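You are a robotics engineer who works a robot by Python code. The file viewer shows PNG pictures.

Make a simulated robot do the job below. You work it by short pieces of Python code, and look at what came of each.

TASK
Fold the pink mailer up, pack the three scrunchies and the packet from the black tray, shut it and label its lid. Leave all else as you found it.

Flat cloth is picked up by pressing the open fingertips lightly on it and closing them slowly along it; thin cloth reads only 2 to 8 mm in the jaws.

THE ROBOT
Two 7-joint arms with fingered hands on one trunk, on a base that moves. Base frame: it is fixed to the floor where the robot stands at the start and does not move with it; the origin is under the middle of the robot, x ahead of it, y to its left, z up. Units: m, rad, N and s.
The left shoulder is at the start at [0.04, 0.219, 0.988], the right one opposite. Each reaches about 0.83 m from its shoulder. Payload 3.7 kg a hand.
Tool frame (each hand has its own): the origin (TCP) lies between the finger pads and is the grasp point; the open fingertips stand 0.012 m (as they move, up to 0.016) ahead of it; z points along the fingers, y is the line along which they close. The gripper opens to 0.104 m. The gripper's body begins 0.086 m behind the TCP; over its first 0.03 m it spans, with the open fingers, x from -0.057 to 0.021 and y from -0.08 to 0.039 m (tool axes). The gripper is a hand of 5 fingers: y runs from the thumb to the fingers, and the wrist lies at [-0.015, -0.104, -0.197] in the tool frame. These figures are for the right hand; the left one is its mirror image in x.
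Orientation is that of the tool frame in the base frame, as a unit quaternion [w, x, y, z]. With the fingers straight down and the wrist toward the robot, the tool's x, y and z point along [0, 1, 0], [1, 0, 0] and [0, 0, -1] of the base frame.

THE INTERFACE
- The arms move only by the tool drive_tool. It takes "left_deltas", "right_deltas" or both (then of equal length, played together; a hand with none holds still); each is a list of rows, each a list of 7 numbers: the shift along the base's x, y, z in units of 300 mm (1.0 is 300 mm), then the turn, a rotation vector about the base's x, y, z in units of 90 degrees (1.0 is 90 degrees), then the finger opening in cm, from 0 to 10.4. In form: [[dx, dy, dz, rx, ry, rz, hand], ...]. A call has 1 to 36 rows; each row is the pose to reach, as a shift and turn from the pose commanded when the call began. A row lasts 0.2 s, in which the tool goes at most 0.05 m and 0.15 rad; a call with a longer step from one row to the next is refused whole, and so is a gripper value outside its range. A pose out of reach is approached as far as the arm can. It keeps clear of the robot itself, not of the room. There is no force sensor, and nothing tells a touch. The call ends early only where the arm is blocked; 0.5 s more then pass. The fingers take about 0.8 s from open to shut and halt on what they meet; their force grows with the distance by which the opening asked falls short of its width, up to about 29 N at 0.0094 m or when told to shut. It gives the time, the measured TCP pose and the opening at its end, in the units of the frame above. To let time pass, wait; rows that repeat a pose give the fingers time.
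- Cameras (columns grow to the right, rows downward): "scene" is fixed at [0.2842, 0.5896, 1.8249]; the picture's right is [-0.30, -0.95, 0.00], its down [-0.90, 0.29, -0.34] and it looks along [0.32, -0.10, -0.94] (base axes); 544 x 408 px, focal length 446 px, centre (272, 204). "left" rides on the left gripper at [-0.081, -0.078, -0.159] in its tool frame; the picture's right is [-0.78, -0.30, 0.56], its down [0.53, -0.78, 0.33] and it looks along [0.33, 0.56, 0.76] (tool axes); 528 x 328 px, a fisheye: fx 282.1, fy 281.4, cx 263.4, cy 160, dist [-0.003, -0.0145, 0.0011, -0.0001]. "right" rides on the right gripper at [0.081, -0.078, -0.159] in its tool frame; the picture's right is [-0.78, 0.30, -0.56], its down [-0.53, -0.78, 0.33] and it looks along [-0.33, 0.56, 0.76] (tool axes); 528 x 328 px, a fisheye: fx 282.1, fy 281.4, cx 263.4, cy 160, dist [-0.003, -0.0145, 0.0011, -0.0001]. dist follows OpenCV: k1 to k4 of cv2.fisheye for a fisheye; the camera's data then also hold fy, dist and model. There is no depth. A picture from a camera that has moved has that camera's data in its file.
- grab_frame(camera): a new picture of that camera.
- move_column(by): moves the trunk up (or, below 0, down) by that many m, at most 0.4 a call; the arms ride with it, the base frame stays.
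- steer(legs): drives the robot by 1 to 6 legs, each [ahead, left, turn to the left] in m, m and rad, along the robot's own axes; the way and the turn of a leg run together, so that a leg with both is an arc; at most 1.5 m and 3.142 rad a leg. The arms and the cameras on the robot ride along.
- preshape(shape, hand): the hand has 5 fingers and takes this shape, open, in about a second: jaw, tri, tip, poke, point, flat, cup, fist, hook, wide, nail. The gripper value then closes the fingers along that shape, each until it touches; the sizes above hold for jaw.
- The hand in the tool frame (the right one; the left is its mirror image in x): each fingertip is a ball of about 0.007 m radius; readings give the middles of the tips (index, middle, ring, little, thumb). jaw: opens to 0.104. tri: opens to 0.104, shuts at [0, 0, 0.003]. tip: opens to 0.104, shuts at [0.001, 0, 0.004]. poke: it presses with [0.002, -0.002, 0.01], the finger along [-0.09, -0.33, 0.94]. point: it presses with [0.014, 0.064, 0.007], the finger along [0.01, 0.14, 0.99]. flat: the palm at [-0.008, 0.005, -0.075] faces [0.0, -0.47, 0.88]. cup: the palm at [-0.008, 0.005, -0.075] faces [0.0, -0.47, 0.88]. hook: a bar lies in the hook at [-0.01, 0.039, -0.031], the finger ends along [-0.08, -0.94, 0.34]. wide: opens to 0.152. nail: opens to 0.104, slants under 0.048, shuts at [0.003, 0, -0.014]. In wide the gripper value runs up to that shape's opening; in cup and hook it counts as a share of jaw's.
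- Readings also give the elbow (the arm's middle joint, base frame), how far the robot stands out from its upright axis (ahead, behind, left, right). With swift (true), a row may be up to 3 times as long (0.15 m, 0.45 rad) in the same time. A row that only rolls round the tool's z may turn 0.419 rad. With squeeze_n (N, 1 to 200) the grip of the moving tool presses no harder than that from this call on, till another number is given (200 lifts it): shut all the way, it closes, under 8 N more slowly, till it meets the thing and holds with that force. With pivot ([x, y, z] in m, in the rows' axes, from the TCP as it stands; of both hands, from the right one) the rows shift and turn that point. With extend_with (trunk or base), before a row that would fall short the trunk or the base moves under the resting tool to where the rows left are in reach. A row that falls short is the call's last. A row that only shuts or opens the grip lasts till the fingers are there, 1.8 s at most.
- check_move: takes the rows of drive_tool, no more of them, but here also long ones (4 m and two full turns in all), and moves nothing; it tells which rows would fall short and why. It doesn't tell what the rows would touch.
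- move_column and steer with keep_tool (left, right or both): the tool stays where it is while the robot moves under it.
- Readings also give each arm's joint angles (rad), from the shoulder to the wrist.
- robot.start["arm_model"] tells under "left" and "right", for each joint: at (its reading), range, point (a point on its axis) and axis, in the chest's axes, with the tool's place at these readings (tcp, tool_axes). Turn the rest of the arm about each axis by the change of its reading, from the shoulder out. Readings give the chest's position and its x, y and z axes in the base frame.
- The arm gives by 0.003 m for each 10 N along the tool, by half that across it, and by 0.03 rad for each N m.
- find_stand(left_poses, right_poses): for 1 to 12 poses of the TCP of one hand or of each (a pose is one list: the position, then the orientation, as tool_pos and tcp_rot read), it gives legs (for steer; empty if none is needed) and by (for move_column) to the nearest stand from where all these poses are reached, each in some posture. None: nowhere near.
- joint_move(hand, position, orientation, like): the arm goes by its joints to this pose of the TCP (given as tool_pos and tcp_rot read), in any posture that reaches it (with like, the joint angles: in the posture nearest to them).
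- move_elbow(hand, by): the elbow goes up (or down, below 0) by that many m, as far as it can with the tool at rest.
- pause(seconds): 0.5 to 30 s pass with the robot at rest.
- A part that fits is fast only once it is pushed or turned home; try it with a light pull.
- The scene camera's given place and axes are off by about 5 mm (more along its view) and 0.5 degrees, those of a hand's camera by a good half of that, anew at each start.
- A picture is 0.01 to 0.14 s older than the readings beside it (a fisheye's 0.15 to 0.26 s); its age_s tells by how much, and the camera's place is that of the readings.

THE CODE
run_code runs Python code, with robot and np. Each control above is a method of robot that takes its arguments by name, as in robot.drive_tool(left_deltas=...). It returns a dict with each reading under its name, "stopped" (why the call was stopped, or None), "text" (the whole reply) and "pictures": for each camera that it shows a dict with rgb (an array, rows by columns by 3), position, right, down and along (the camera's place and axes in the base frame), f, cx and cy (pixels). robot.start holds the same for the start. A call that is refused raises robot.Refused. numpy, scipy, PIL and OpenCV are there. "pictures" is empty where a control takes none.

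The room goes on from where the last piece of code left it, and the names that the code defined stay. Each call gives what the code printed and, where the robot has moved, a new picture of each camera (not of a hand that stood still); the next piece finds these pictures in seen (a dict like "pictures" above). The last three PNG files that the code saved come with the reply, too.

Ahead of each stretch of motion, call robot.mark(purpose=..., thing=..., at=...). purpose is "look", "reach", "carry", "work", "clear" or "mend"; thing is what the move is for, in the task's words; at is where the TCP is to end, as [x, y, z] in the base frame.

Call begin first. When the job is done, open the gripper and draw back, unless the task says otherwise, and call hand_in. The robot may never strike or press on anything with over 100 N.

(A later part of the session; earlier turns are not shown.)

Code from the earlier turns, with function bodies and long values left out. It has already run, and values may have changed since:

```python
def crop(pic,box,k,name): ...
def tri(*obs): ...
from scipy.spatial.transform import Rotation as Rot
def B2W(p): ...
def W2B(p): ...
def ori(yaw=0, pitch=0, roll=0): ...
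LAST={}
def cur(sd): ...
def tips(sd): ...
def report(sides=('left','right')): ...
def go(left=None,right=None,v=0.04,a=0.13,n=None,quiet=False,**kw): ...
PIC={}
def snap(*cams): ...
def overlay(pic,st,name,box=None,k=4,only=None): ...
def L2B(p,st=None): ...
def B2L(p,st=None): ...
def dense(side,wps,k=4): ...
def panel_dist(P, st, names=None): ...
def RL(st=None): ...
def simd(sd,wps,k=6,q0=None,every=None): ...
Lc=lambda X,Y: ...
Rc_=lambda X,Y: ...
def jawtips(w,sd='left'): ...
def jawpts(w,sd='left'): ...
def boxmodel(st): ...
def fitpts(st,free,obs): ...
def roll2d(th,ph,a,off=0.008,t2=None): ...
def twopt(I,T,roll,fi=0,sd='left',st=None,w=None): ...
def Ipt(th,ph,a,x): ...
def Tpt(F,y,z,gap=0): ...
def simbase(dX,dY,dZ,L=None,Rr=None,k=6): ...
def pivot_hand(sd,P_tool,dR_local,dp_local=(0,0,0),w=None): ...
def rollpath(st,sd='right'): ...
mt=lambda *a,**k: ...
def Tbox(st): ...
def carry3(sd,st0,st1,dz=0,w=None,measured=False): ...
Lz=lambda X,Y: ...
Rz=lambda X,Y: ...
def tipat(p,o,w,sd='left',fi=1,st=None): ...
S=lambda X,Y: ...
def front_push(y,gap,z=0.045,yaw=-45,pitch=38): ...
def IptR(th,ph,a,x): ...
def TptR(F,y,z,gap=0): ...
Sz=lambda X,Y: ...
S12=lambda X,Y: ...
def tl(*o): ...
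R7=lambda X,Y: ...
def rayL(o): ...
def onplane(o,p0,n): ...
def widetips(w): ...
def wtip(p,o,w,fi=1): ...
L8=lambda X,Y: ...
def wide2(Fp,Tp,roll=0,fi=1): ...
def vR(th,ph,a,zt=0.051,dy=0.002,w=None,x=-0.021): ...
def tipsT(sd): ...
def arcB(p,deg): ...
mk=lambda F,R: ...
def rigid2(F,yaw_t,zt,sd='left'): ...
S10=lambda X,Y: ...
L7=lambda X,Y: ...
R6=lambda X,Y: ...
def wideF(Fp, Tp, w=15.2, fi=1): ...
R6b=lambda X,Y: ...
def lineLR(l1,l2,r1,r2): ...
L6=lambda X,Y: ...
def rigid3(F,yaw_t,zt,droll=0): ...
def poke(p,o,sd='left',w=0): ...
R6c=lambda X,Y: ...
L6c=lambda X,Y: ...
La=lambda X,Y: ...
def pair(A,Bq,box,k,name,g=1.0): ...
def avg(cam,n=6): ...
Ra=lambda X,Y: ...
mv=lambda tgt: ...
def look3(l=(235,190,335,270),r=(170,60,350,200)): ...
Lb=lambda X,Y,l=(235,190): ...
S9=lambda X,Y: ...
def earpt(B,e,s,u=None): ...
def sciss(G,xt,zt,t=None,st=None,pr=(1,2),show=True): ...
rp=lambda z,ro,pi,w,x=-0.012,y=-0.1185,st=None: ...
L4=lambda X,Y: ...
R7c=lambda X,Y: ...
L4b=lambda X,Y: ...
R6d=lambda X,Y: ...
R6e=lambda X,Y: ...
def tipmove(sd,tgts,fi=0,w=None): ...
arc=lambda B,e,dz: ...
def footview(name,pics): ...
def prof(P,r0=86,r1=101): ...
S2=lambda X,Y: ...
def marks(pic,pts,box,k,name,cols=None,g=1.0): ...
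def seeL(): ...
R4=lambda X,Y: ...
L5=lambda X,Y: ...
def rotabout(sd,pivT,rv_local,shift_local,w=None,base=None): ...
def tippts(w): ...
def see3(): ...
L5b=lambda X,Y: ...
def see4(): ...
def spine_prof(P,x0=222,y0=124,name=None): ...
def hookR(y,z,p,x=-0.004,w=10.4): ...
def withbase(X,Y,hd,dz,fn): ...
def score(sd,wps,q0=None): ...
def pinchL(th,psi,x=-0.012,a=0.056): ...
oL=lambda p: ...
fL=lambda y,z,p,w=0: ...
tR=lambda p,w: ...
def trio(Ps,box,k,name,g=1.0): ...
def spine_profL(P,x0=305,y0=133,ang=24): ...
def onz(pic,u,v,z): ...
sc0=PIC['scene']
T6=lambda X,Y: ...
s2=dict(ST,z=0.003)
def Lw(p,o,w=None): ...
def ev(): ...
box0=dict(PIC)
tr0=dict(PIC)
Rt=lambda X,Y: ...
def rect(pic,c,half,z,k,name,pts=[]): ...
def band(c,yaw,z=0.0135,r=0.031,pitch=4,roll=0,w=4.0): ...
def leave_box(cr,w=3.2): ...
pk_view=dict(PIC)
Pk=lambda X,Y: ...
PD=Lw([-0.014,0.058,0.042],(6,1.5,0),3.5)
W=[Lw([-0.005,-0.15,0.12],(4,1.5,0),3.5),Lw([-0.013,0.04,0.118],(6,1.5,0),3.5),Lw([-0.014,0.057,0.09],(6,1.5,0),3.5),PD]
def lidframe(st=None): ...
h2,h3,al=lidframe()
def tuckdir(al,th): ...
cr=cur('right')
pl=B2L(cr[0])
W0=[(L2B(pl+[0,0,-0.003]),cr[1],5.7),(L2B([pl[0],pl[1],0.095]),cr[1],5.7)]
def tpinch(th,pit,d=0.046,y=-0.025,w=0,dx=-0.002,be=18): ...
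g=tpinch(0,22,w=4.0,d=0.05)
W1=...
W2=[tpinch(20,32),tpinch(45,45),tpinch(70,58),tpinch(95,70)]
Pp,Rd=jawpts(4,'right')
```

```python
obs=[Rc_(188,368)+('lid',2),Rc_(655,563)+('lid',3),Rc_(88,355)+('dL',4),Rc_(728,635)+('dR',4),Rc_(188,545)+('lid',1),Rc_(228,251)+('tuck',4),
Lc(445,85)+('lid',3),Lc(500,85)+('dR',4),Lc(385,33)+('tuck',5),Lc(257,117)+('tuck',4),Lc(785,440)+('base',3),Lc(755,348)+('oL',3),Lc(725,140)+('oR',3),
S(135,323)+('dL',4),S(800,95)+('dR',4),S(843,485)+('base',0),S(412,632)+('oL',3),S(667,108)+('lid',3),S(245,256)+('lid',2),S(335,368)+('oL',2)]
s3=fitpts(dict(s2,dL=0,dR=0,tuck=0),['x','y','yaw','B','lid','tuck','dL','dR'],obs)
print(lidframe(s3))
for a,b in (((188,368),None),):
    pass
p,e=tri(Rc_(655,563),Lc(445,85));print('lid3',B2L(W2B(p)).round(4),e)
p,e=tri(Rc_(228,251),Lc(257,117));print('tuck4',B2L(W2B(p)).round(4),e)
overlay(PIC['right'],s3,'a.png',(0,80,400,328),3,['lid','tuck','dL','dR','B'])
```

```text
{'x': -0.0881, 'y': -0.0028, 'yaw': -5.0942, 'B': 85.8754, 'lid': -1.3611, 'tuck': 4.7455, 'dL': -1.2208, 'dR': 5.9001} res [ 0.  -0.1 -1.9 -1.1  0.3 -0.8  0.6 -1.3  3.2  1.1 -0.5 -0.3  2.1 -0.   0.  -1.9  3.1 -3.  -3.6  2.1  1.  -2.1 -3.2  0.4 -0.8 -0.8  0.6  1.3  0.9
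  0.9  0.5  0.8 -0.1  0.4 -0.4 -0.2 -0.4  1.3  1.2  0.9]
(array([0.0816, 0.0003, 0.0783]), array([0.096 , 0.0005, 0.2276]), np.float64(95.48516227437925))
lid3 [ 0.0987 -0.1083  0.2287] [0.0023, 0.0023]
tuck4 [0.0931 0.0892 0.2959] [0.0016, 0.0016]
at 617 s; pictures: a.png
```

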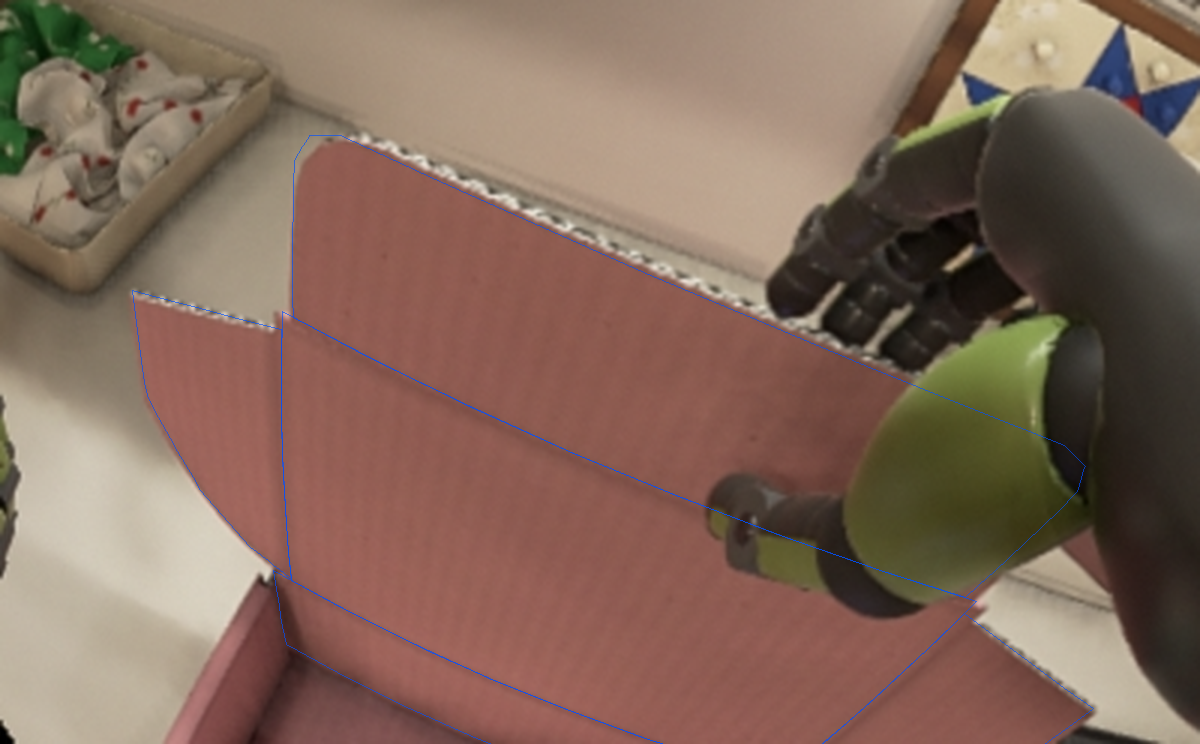

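```python
al=92
g=tpinch(0,22,w=0,d=0.046,dx=-0.001)
robot.mark(purpose='work',thing='tuck flap of the pink mailer: fold it',at=list(map(float,B2W(tpinch(95,70)[0]))))
go(right=[(g[0],g[1],2.0),g],n=[1,2],squeeze_n=9,quiet=True)
go(right=[g],n=[1],quiet=True)
print(B2L(tips('right')).round(4).tolist(),LAST['right_width'])
W2=[tpinch(20,32,d=0.0455,dx=-0.001),tpinch(40,43,d=0.045,dx=-0.001),tpinch(60,53,d=0.045,dx=-0.001)]
go(right=W2,n=[2,2,2],a=0.12)
print(B2L(tips('right')).round(4).tolist(),LAST['right_width'])
snap('scene','left','right');crop(PIC['right'],(0,0,528,328),2,'a.png');crop(PIC['left'],(0,0,528,328),2,'b.png');crop(PIC['scene'],(20,170,320,388),4,'c.png')
```

```text
>> right joints allow a turn about the tool's z of: [1.745, -1.047]
>> right joints allow a turn about the tool's z of: [1.745, -1.047]
[[0.1049, -0.0187, 0.2774], [0.1061, -0.0346, 0.2719], [0.1059, -0.0526, 0.2697], [0.1065, -0.0694, 0.2776], [0.0914, -0.0246, 0.2728]] 0.0061
>> right joints allow a turn about the tool's z of: [1.222, -3.491]
t 621.5 stopped None
right p [-0.0381 -0.0337  0.2615] err [-0.0021 -0.0003  0.0083] rot err [ 0.3 -0.5  0.2] w 0.005 q [ 1.49  0.19 -1.69  1.93 -0.17 -1.5   1.86] elbow [-0.25 -0.38  0.32]
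[[0.0605, -0.0194, 0.2687], [0.0625, -0.0353, 0.2635], [0.0643, -0.0522, 0.2612], [0.0607, -0.0706, 0.2679], [0.0507, -0.0246, 0.2576]] 0.005
at 622 s; pictures: scene, right, a.png, b.png, c.png
```

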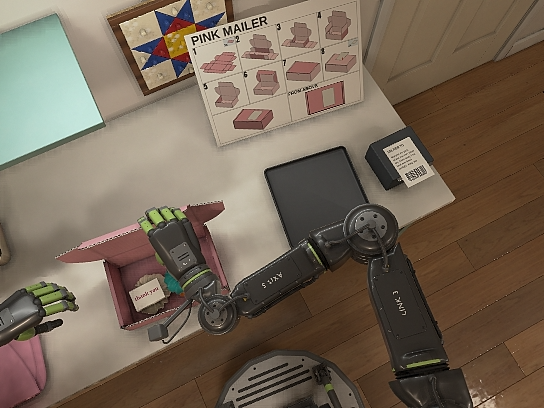

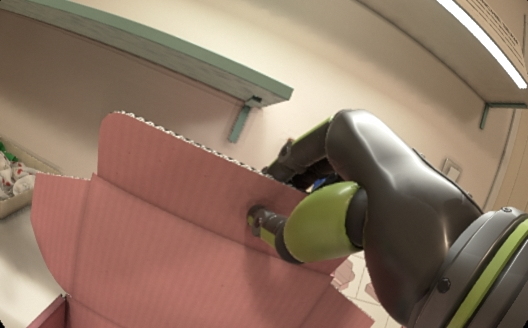

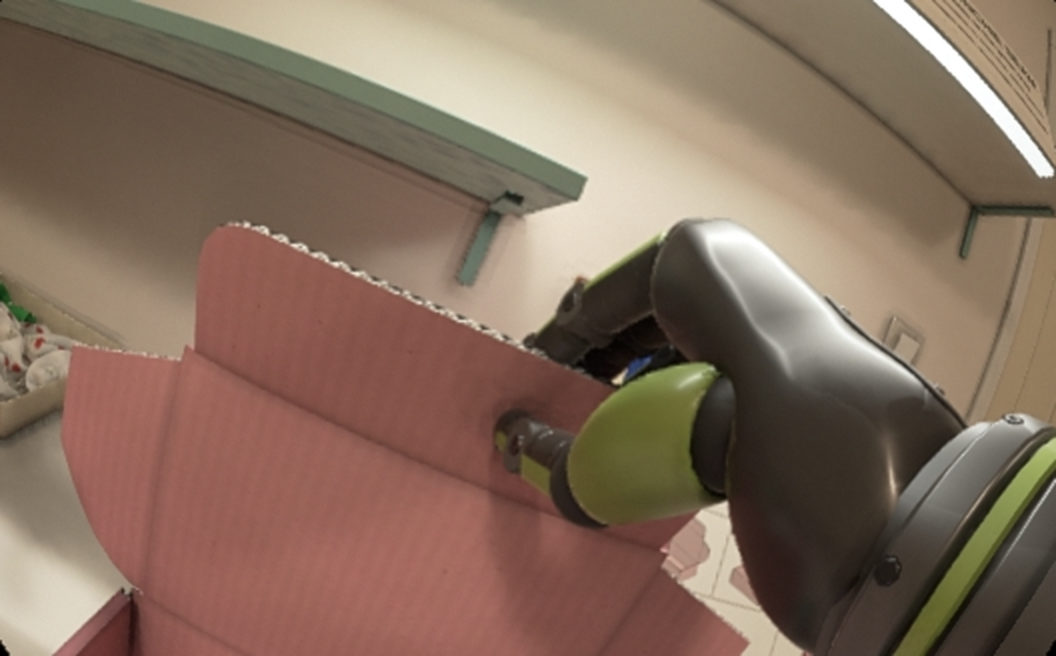

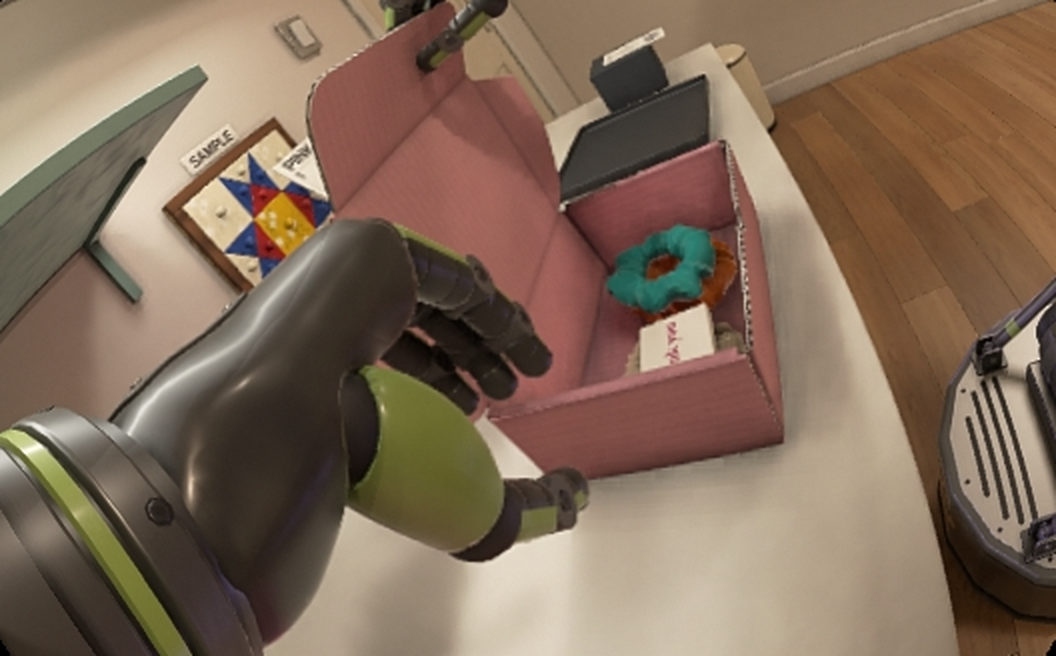

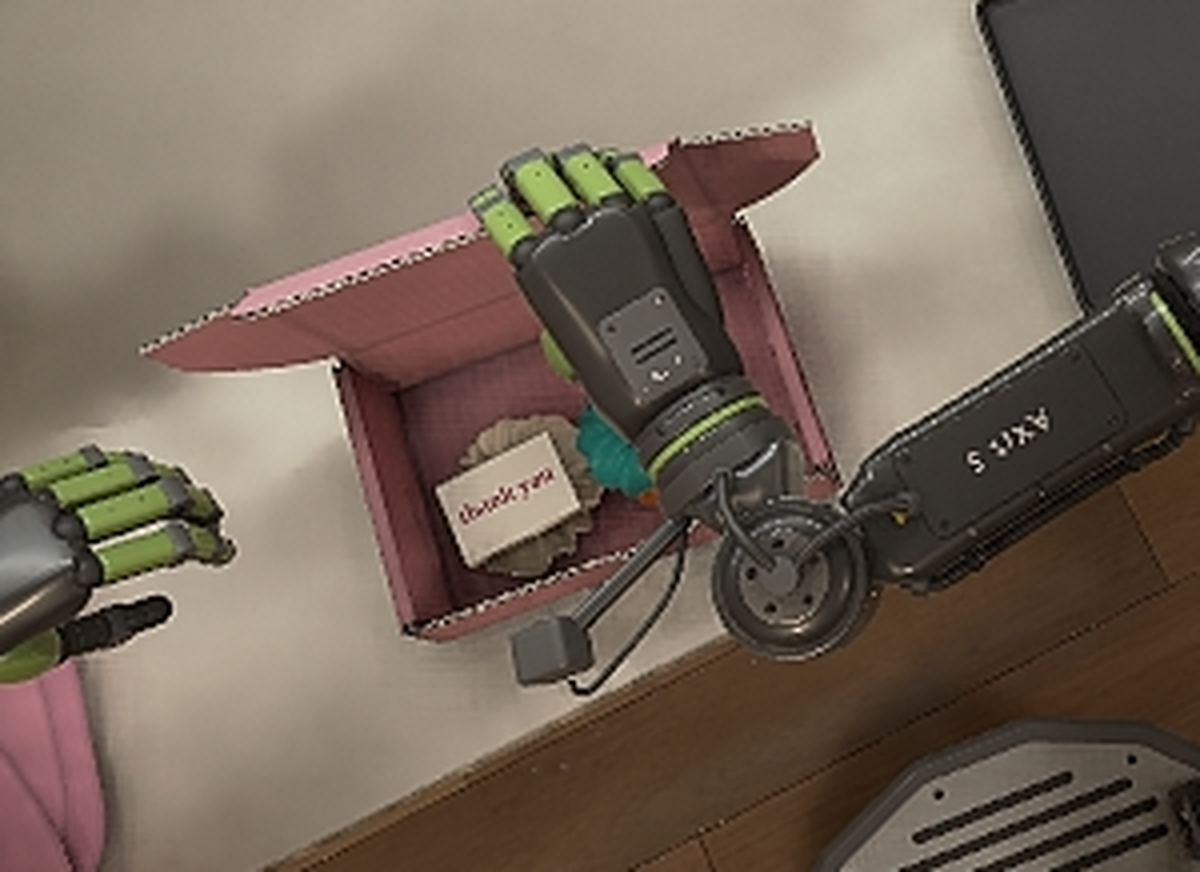

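```python
pair(sc0 if False else box0['scene'],PIC['scene'],(90,250,160,340),9,'a.png',0.85)
pair(tr0['left'],PIC['left'],(230,60,410,250),4,'b.png',0.85)
crop(PIC['right'],(0,260,120,328),8,'c.png')
obs=[Rc_(188,345)+('lid',2),Rc_(665,548)+('lid',3),Rc_(70,349)+('dL',4),Rc_(747,643)+('dR',4),Rc_(138,592)+('lid',1),Rc_(228,224)+('tuck',4),
Lc(465,78)+('lid',3),Lc(513,77)+('dR',4),Lc(320,78)+('tuck',4),Lc(783,441)+('base',3),Lc(725,140)+('oR',3),
S(141,350)+('dL',4),S(811,122)+('dR',4),S(678,140)+('lid',3),S(247,291)+('lid',2)]
s3=fitpts(dict(s2,dL=0,dR=5,tuck=40),['x','y','yaw','B','lid','tuck','dL','dR'],obs);print(lidframe(s3))
```

```text
{'x': -0.0885, 'y': -0.002, 'yaw': -5.2856, 'B': 79.4447, 'lid': 15.7628, 'tuck': 27.2376, 'dL': 1.0989, 'dR': 7.2361} res [ 0.6 -0.  -2.3 -1.2  0.8 -2.8  0.5 -3.2  5.3  0.8  0.1 -0.8  1.  -0.6  0.7  0.2  0.9  2.9  1.2  0.5 -0.7  0.6  0.8  2.4  0.6  1.7 -0.2  1.   1.5
  1.9]
(array([0.0894, 0.0009, 0.0772]), array([0.0758, 0.0007, 0.2266]), np.float64(84.79279668915245))
at 622 s; pictures: a.png, b.png, c.png
```

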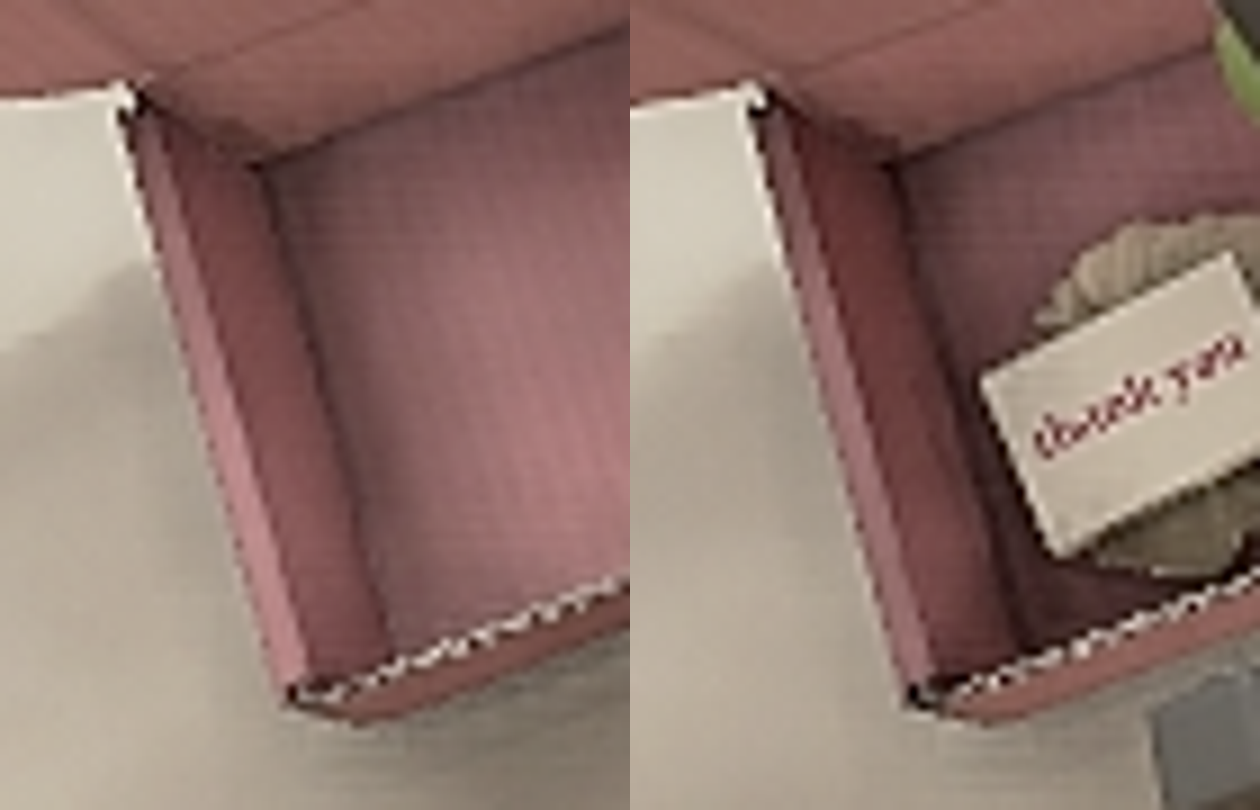

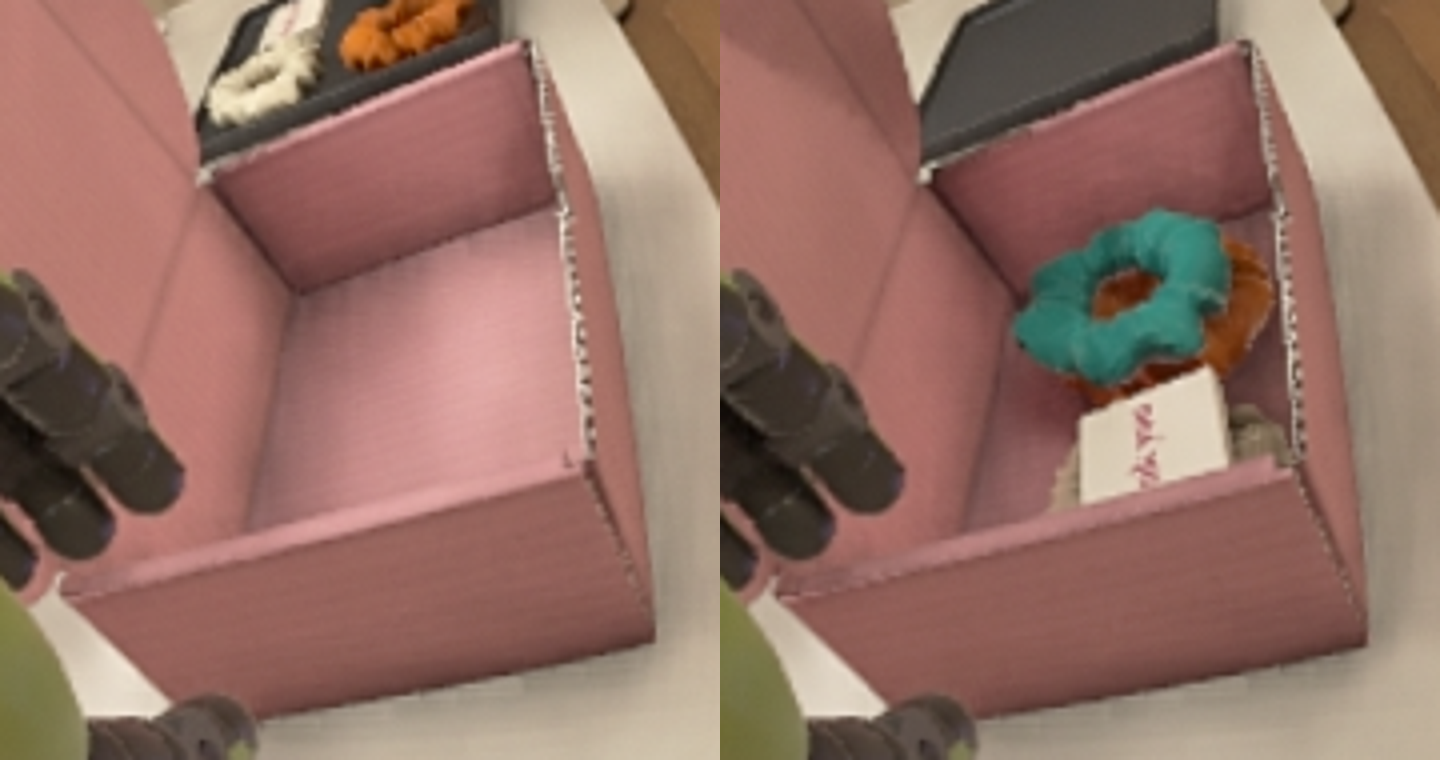

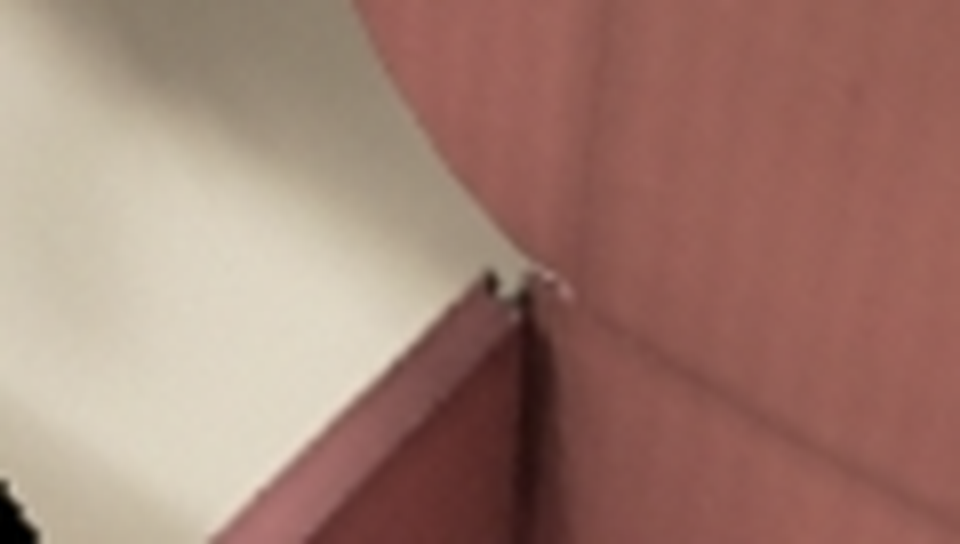

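```python
r=robot.grab_frame(camera='right');print(r['text'][:1500])
report(('right',))
print(B2L(tips('right')).round(4).tolist())
crop(PIC['left'],(140,0,290,130),7,'a.png');crop(PIC['right'],(200,120,360,290),6,'b.png')
```

```text
taken
t 621.5 stopped None
right p [-0.0381 -0.0337  0.2615] err [-0.0021 -0.0003  0.0083] rot err [ 0.3 -0.5  0.2] w 0.005 q [ 1.49  0.19 -1.69  1.93 -0.17 -1.5   1.86] elbow [-0.25 -0.38  0.32]
[[0.0605, -0.0194, 0.2687], [0.0625, -0.0353, 0.2635], [0.0643, -0.0522, 0.2612], [0.0607, -0.0706, 0.2679], [0.0507, -0.0246, 0.2576]]
at 622 s; pictures: a.png, b.png
```

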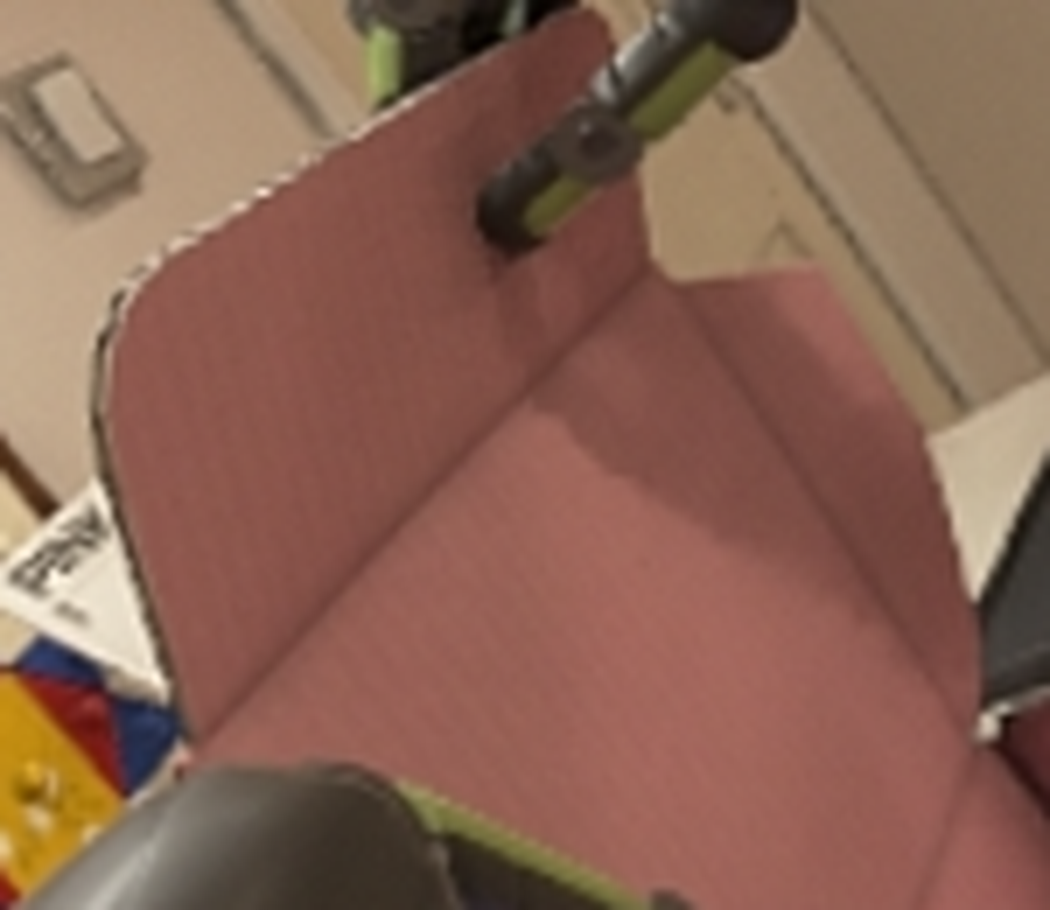

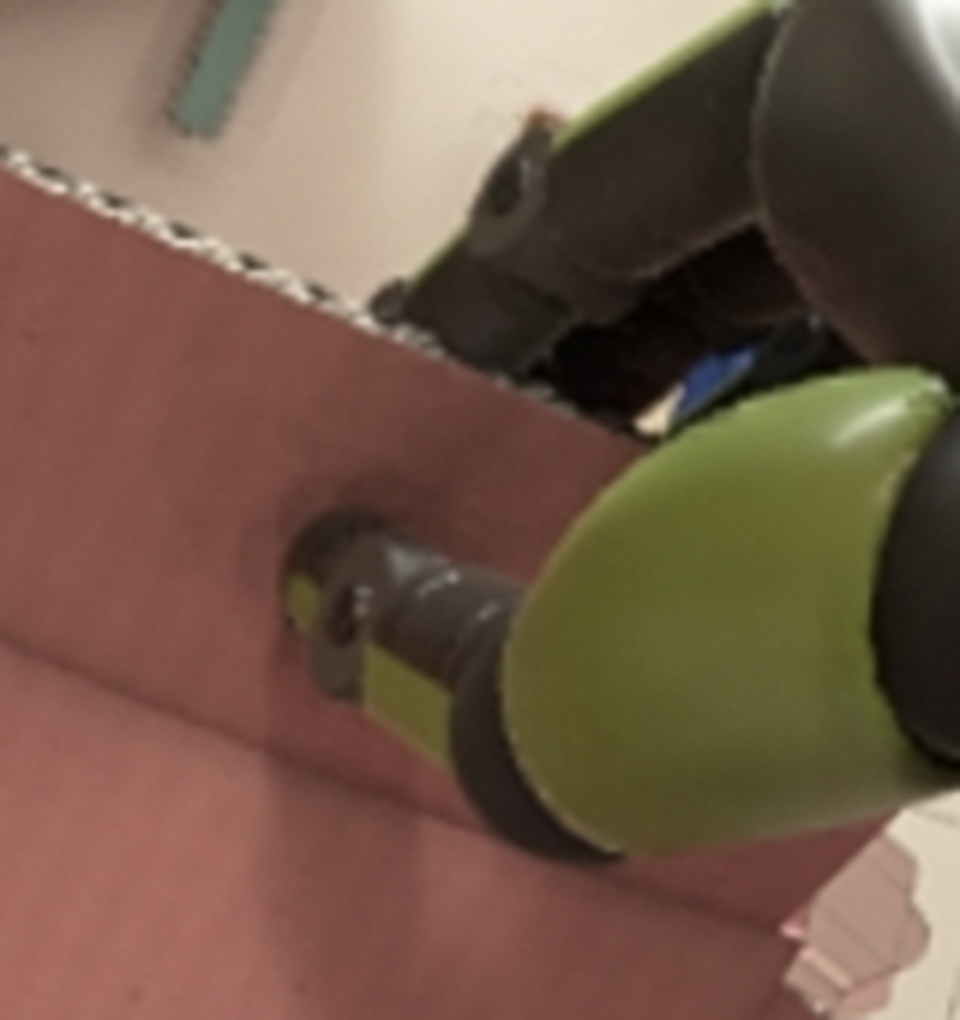

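```python
W=[tpinch(52,62,d=0.042,dx=-0.002),tpinch(62,74,d=0.042,dx=-0.002)]
simd('right',W+[tpinch(95,90,d=0.042)])
go(right=W,n=[2,2],a=0.12,squeeze_n=4)
print(B2L(tips('right')).round(4).tolist(),LAST['right_width'])
snap('scene','left','right');crop(PIC['right'],(0,0,528,328),2,'a.png');crop(PIC['left'],(0,0,528,328),2,'b.png');crop(PIC['scene'],(20,170,320,388),4,'c.png')
```

```text
right [-0.031 -0.034  0.256] [ 1.46  0.17 -1.78  1.88 -0.36 -1.52  1.91] e 0.0 elb [-0.25 -0.38  0.31] wr [-0.25 -0.09  0.25]
right [-0.036 -0.033  0.249] [ 1.42  0.14 -1.9   1.81 -0.63 -1.58  1.98] e 0.0 elb [-0.25 -0.37  0.29] wr [-0.25 -0.09  0.2 ]
right [-0.041 -0.033  0.225] [ 1.34  0.07 -2.06  1.6  -0.95 -1.69  2.09] e 0.0 elb [-0.25 -0.35  0.26] wr [-0.23 -0.09  0.12]
>> right joints allow a turn about the tool's z of: [1.92, -2.793]
t 622.8 stopped None
right p [-0.0349 -0.0334  0.2513] err [0.0008 0.     0.0019] rot err [-0.2 -0.   0.4] w 0.0045 q [ 1.42  0.15 -1.89  1.82 -0.64 -1.57  1.97] elbow [-0.25 -0.37  0.29]
[[0.0598, -0.0181, 0.2594], [0.0637, -0.0345, 0.2557], [0.0659, -0.0512, 0.2559], [0.06, -0.07, 0.2592], [0.0549, -0.0247, 0.2441]] 0.0045
at 623 s; pictures: scene, right, a.png, b.png, c.png
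```

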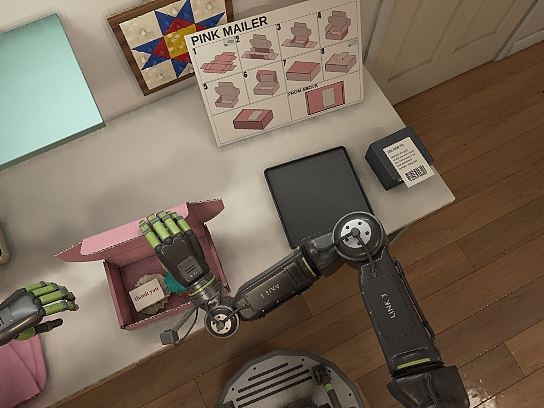

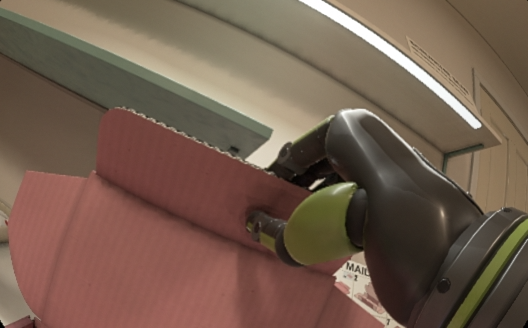

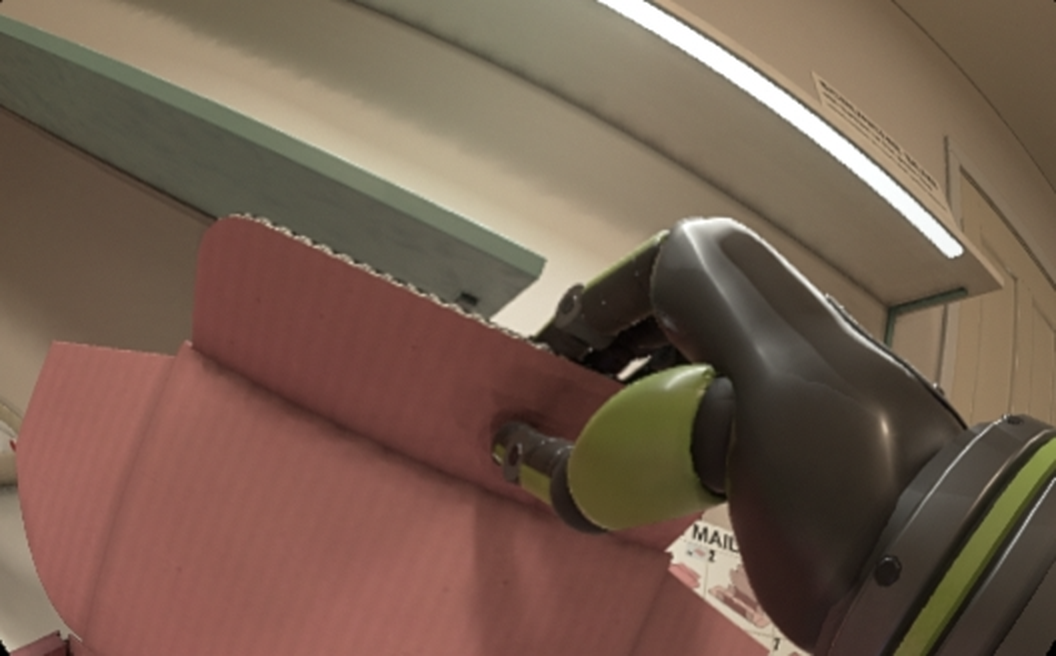

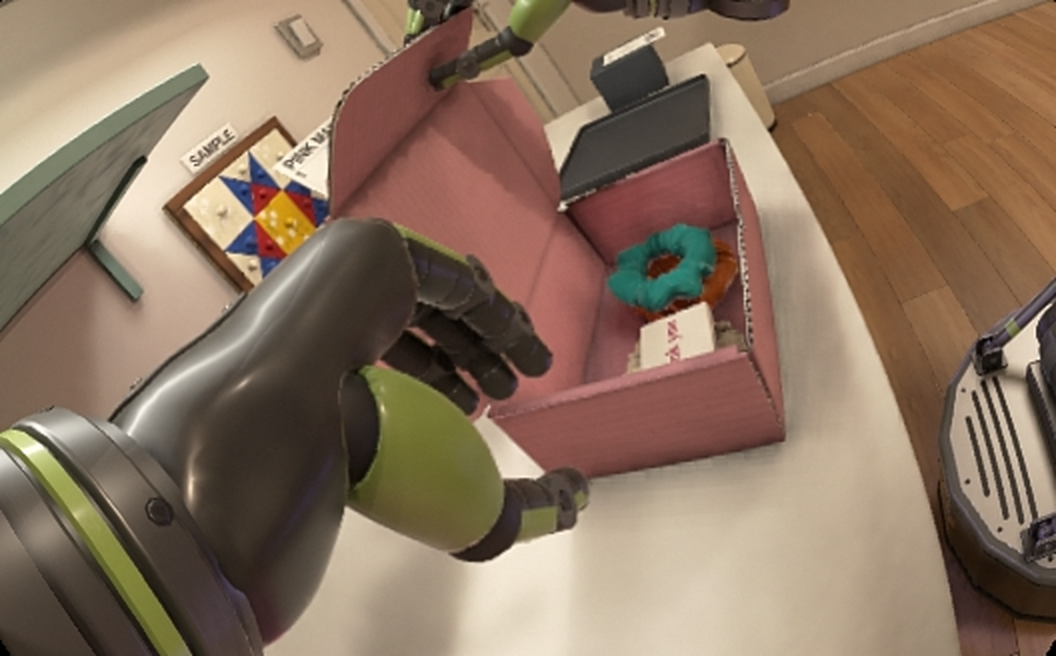

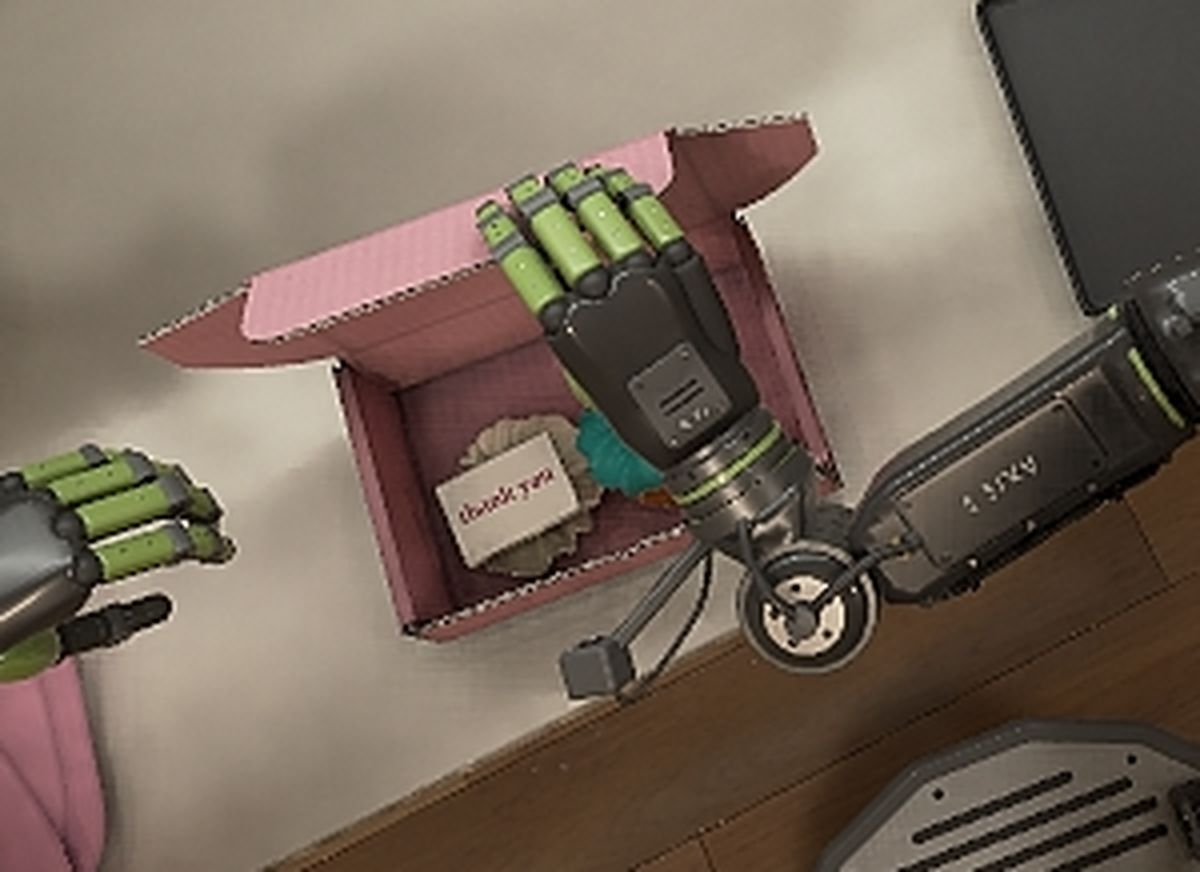

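```python
trio([pk_view['left'] if False else tr0['left'],PIC['left']],(335,160,395,200),11,'a.png',0.8)
trio([box0['scene'],PIC['scene']],(195,215,240,300),10,'b.png',0.8)
obs=[Rc_(189,341)+('lid',2),Rc_(671,552)+('lid',3),Rc_(51,341)+('dL',4),Rc_(228,216)+('tuck',4),
Lc(506,80)+('dR',4),Lc(783,440)+('base',3),Lc(725,140)+('oR',3),Lc(560,207)+('B',3),
S(139,344)+('dL',4),S(806,114)+('dR',4),S(672,130)+('lid',3),S(250,277)+('lid',2),S(262,341)+('tuck',4),S(342,358)+('B',2)]
s3=fitpts(dict(s2,dL=0,dR=5,tuck=50),['x','y','yaw','B','lid','tuck','dL','dR'],obs);print(lidframe(s3))
```

```text
{'x': -0.0878, 'y': -0.0015, 'yaw': -6.065, 'B': 84.5307, 'lid': 5.5375, 'tuck': 51.6512, 'dL': 2.0149, 'dR': 1.2994} res [ 0.1  0.6 -2.9 -0.8  1.7 -1.8  1.3 -0.1 -0.  -1.   0.2  1.6  0.4 -0.1  0.7  1.2  0.6  0.7  0.7 -0.8  0.5  0.5 -0.4  0.9  2.8  2.2 -0.3 -0.7]
(array([0.0835, 0.0003, 0.0782]), array([0.0834, 0.0003, 0.2282]), np.float64(89.93180028658118))
at 623 s; pictures: a.png, b.png
```

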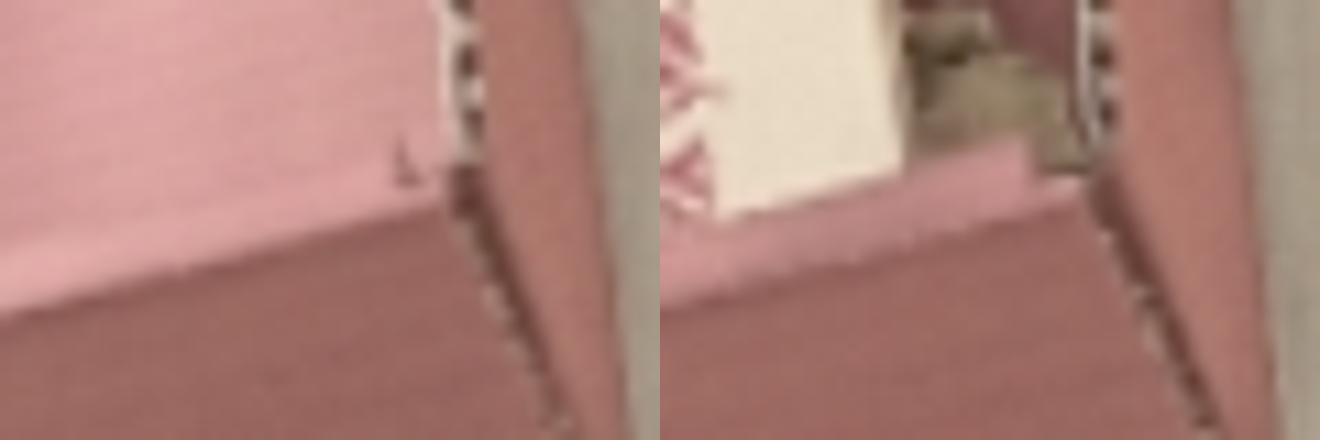

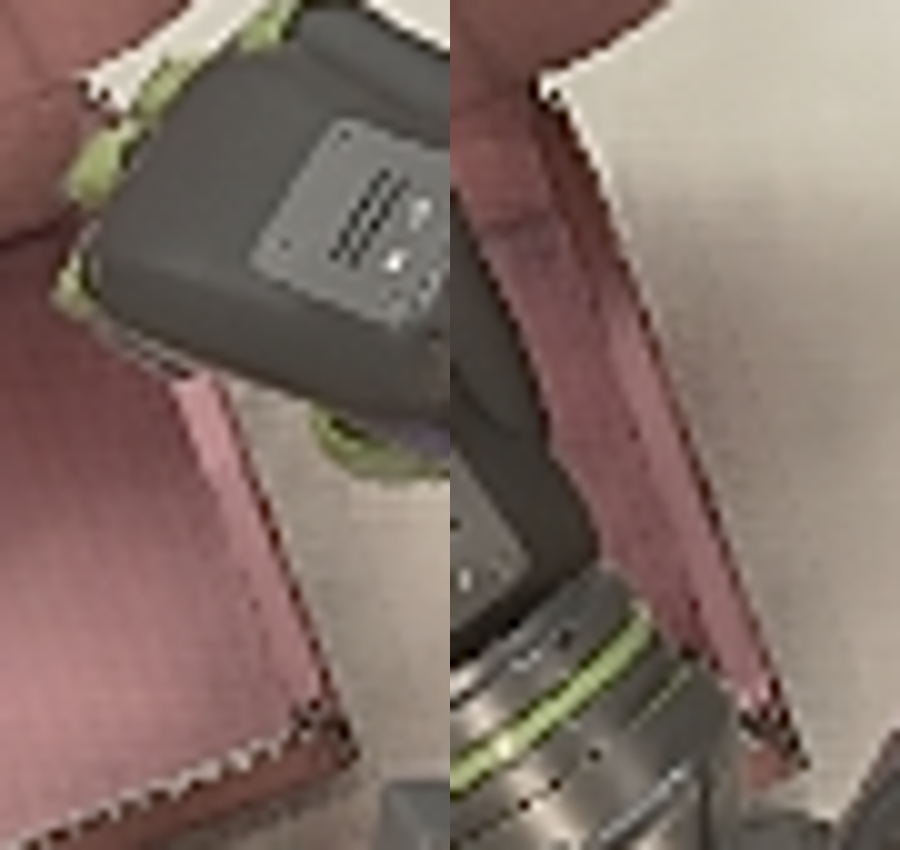

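```python
h3=np.array([0.087,0,0.228]);al=90
W=[tpinch(68,82,d=0.035,dx=0),tpinch(86,88,d=0.036,dx=0)]
go(right=W,n=[2,2],a=0.12)
print(B2L(tips('right')).round(4).tolist(),LAST['right_width'])
snap('scene','left','right');crop(PIC['right'],(0,0,528,328),2,'a.png');crop(PIC['left'],(0,0,528,328),2,'b.png');crop(PIC['scene'],(20,170,320,388),4,'c.png')
```

```text
>> right joints allow a turn about the tool's z of: [1.92, -2.618]
t 624.1 stopped None
right p [-0.0442 -0.0332  0.2333] err [-0.0017 -0.0005  0.0027] rot err [-0.1 -0.2  0. ] w 0.0046 q [ 1.29  0.12 -1.96  1.66 -0.99 -1.62  2.02] elbow [-0.26 -0.36  0.25]
[[0.049, -0.0199, 0.2433], [0.0541, -0.0354, 0.2418], [0.0546, -0.0537, 0.2411], [0.0487, -0.0693, 0.243], [0.0479, -0.0261, 0.2266]] 0.0046
at 624 s; pictures: scene, right, a.png, b.png, c.png
```

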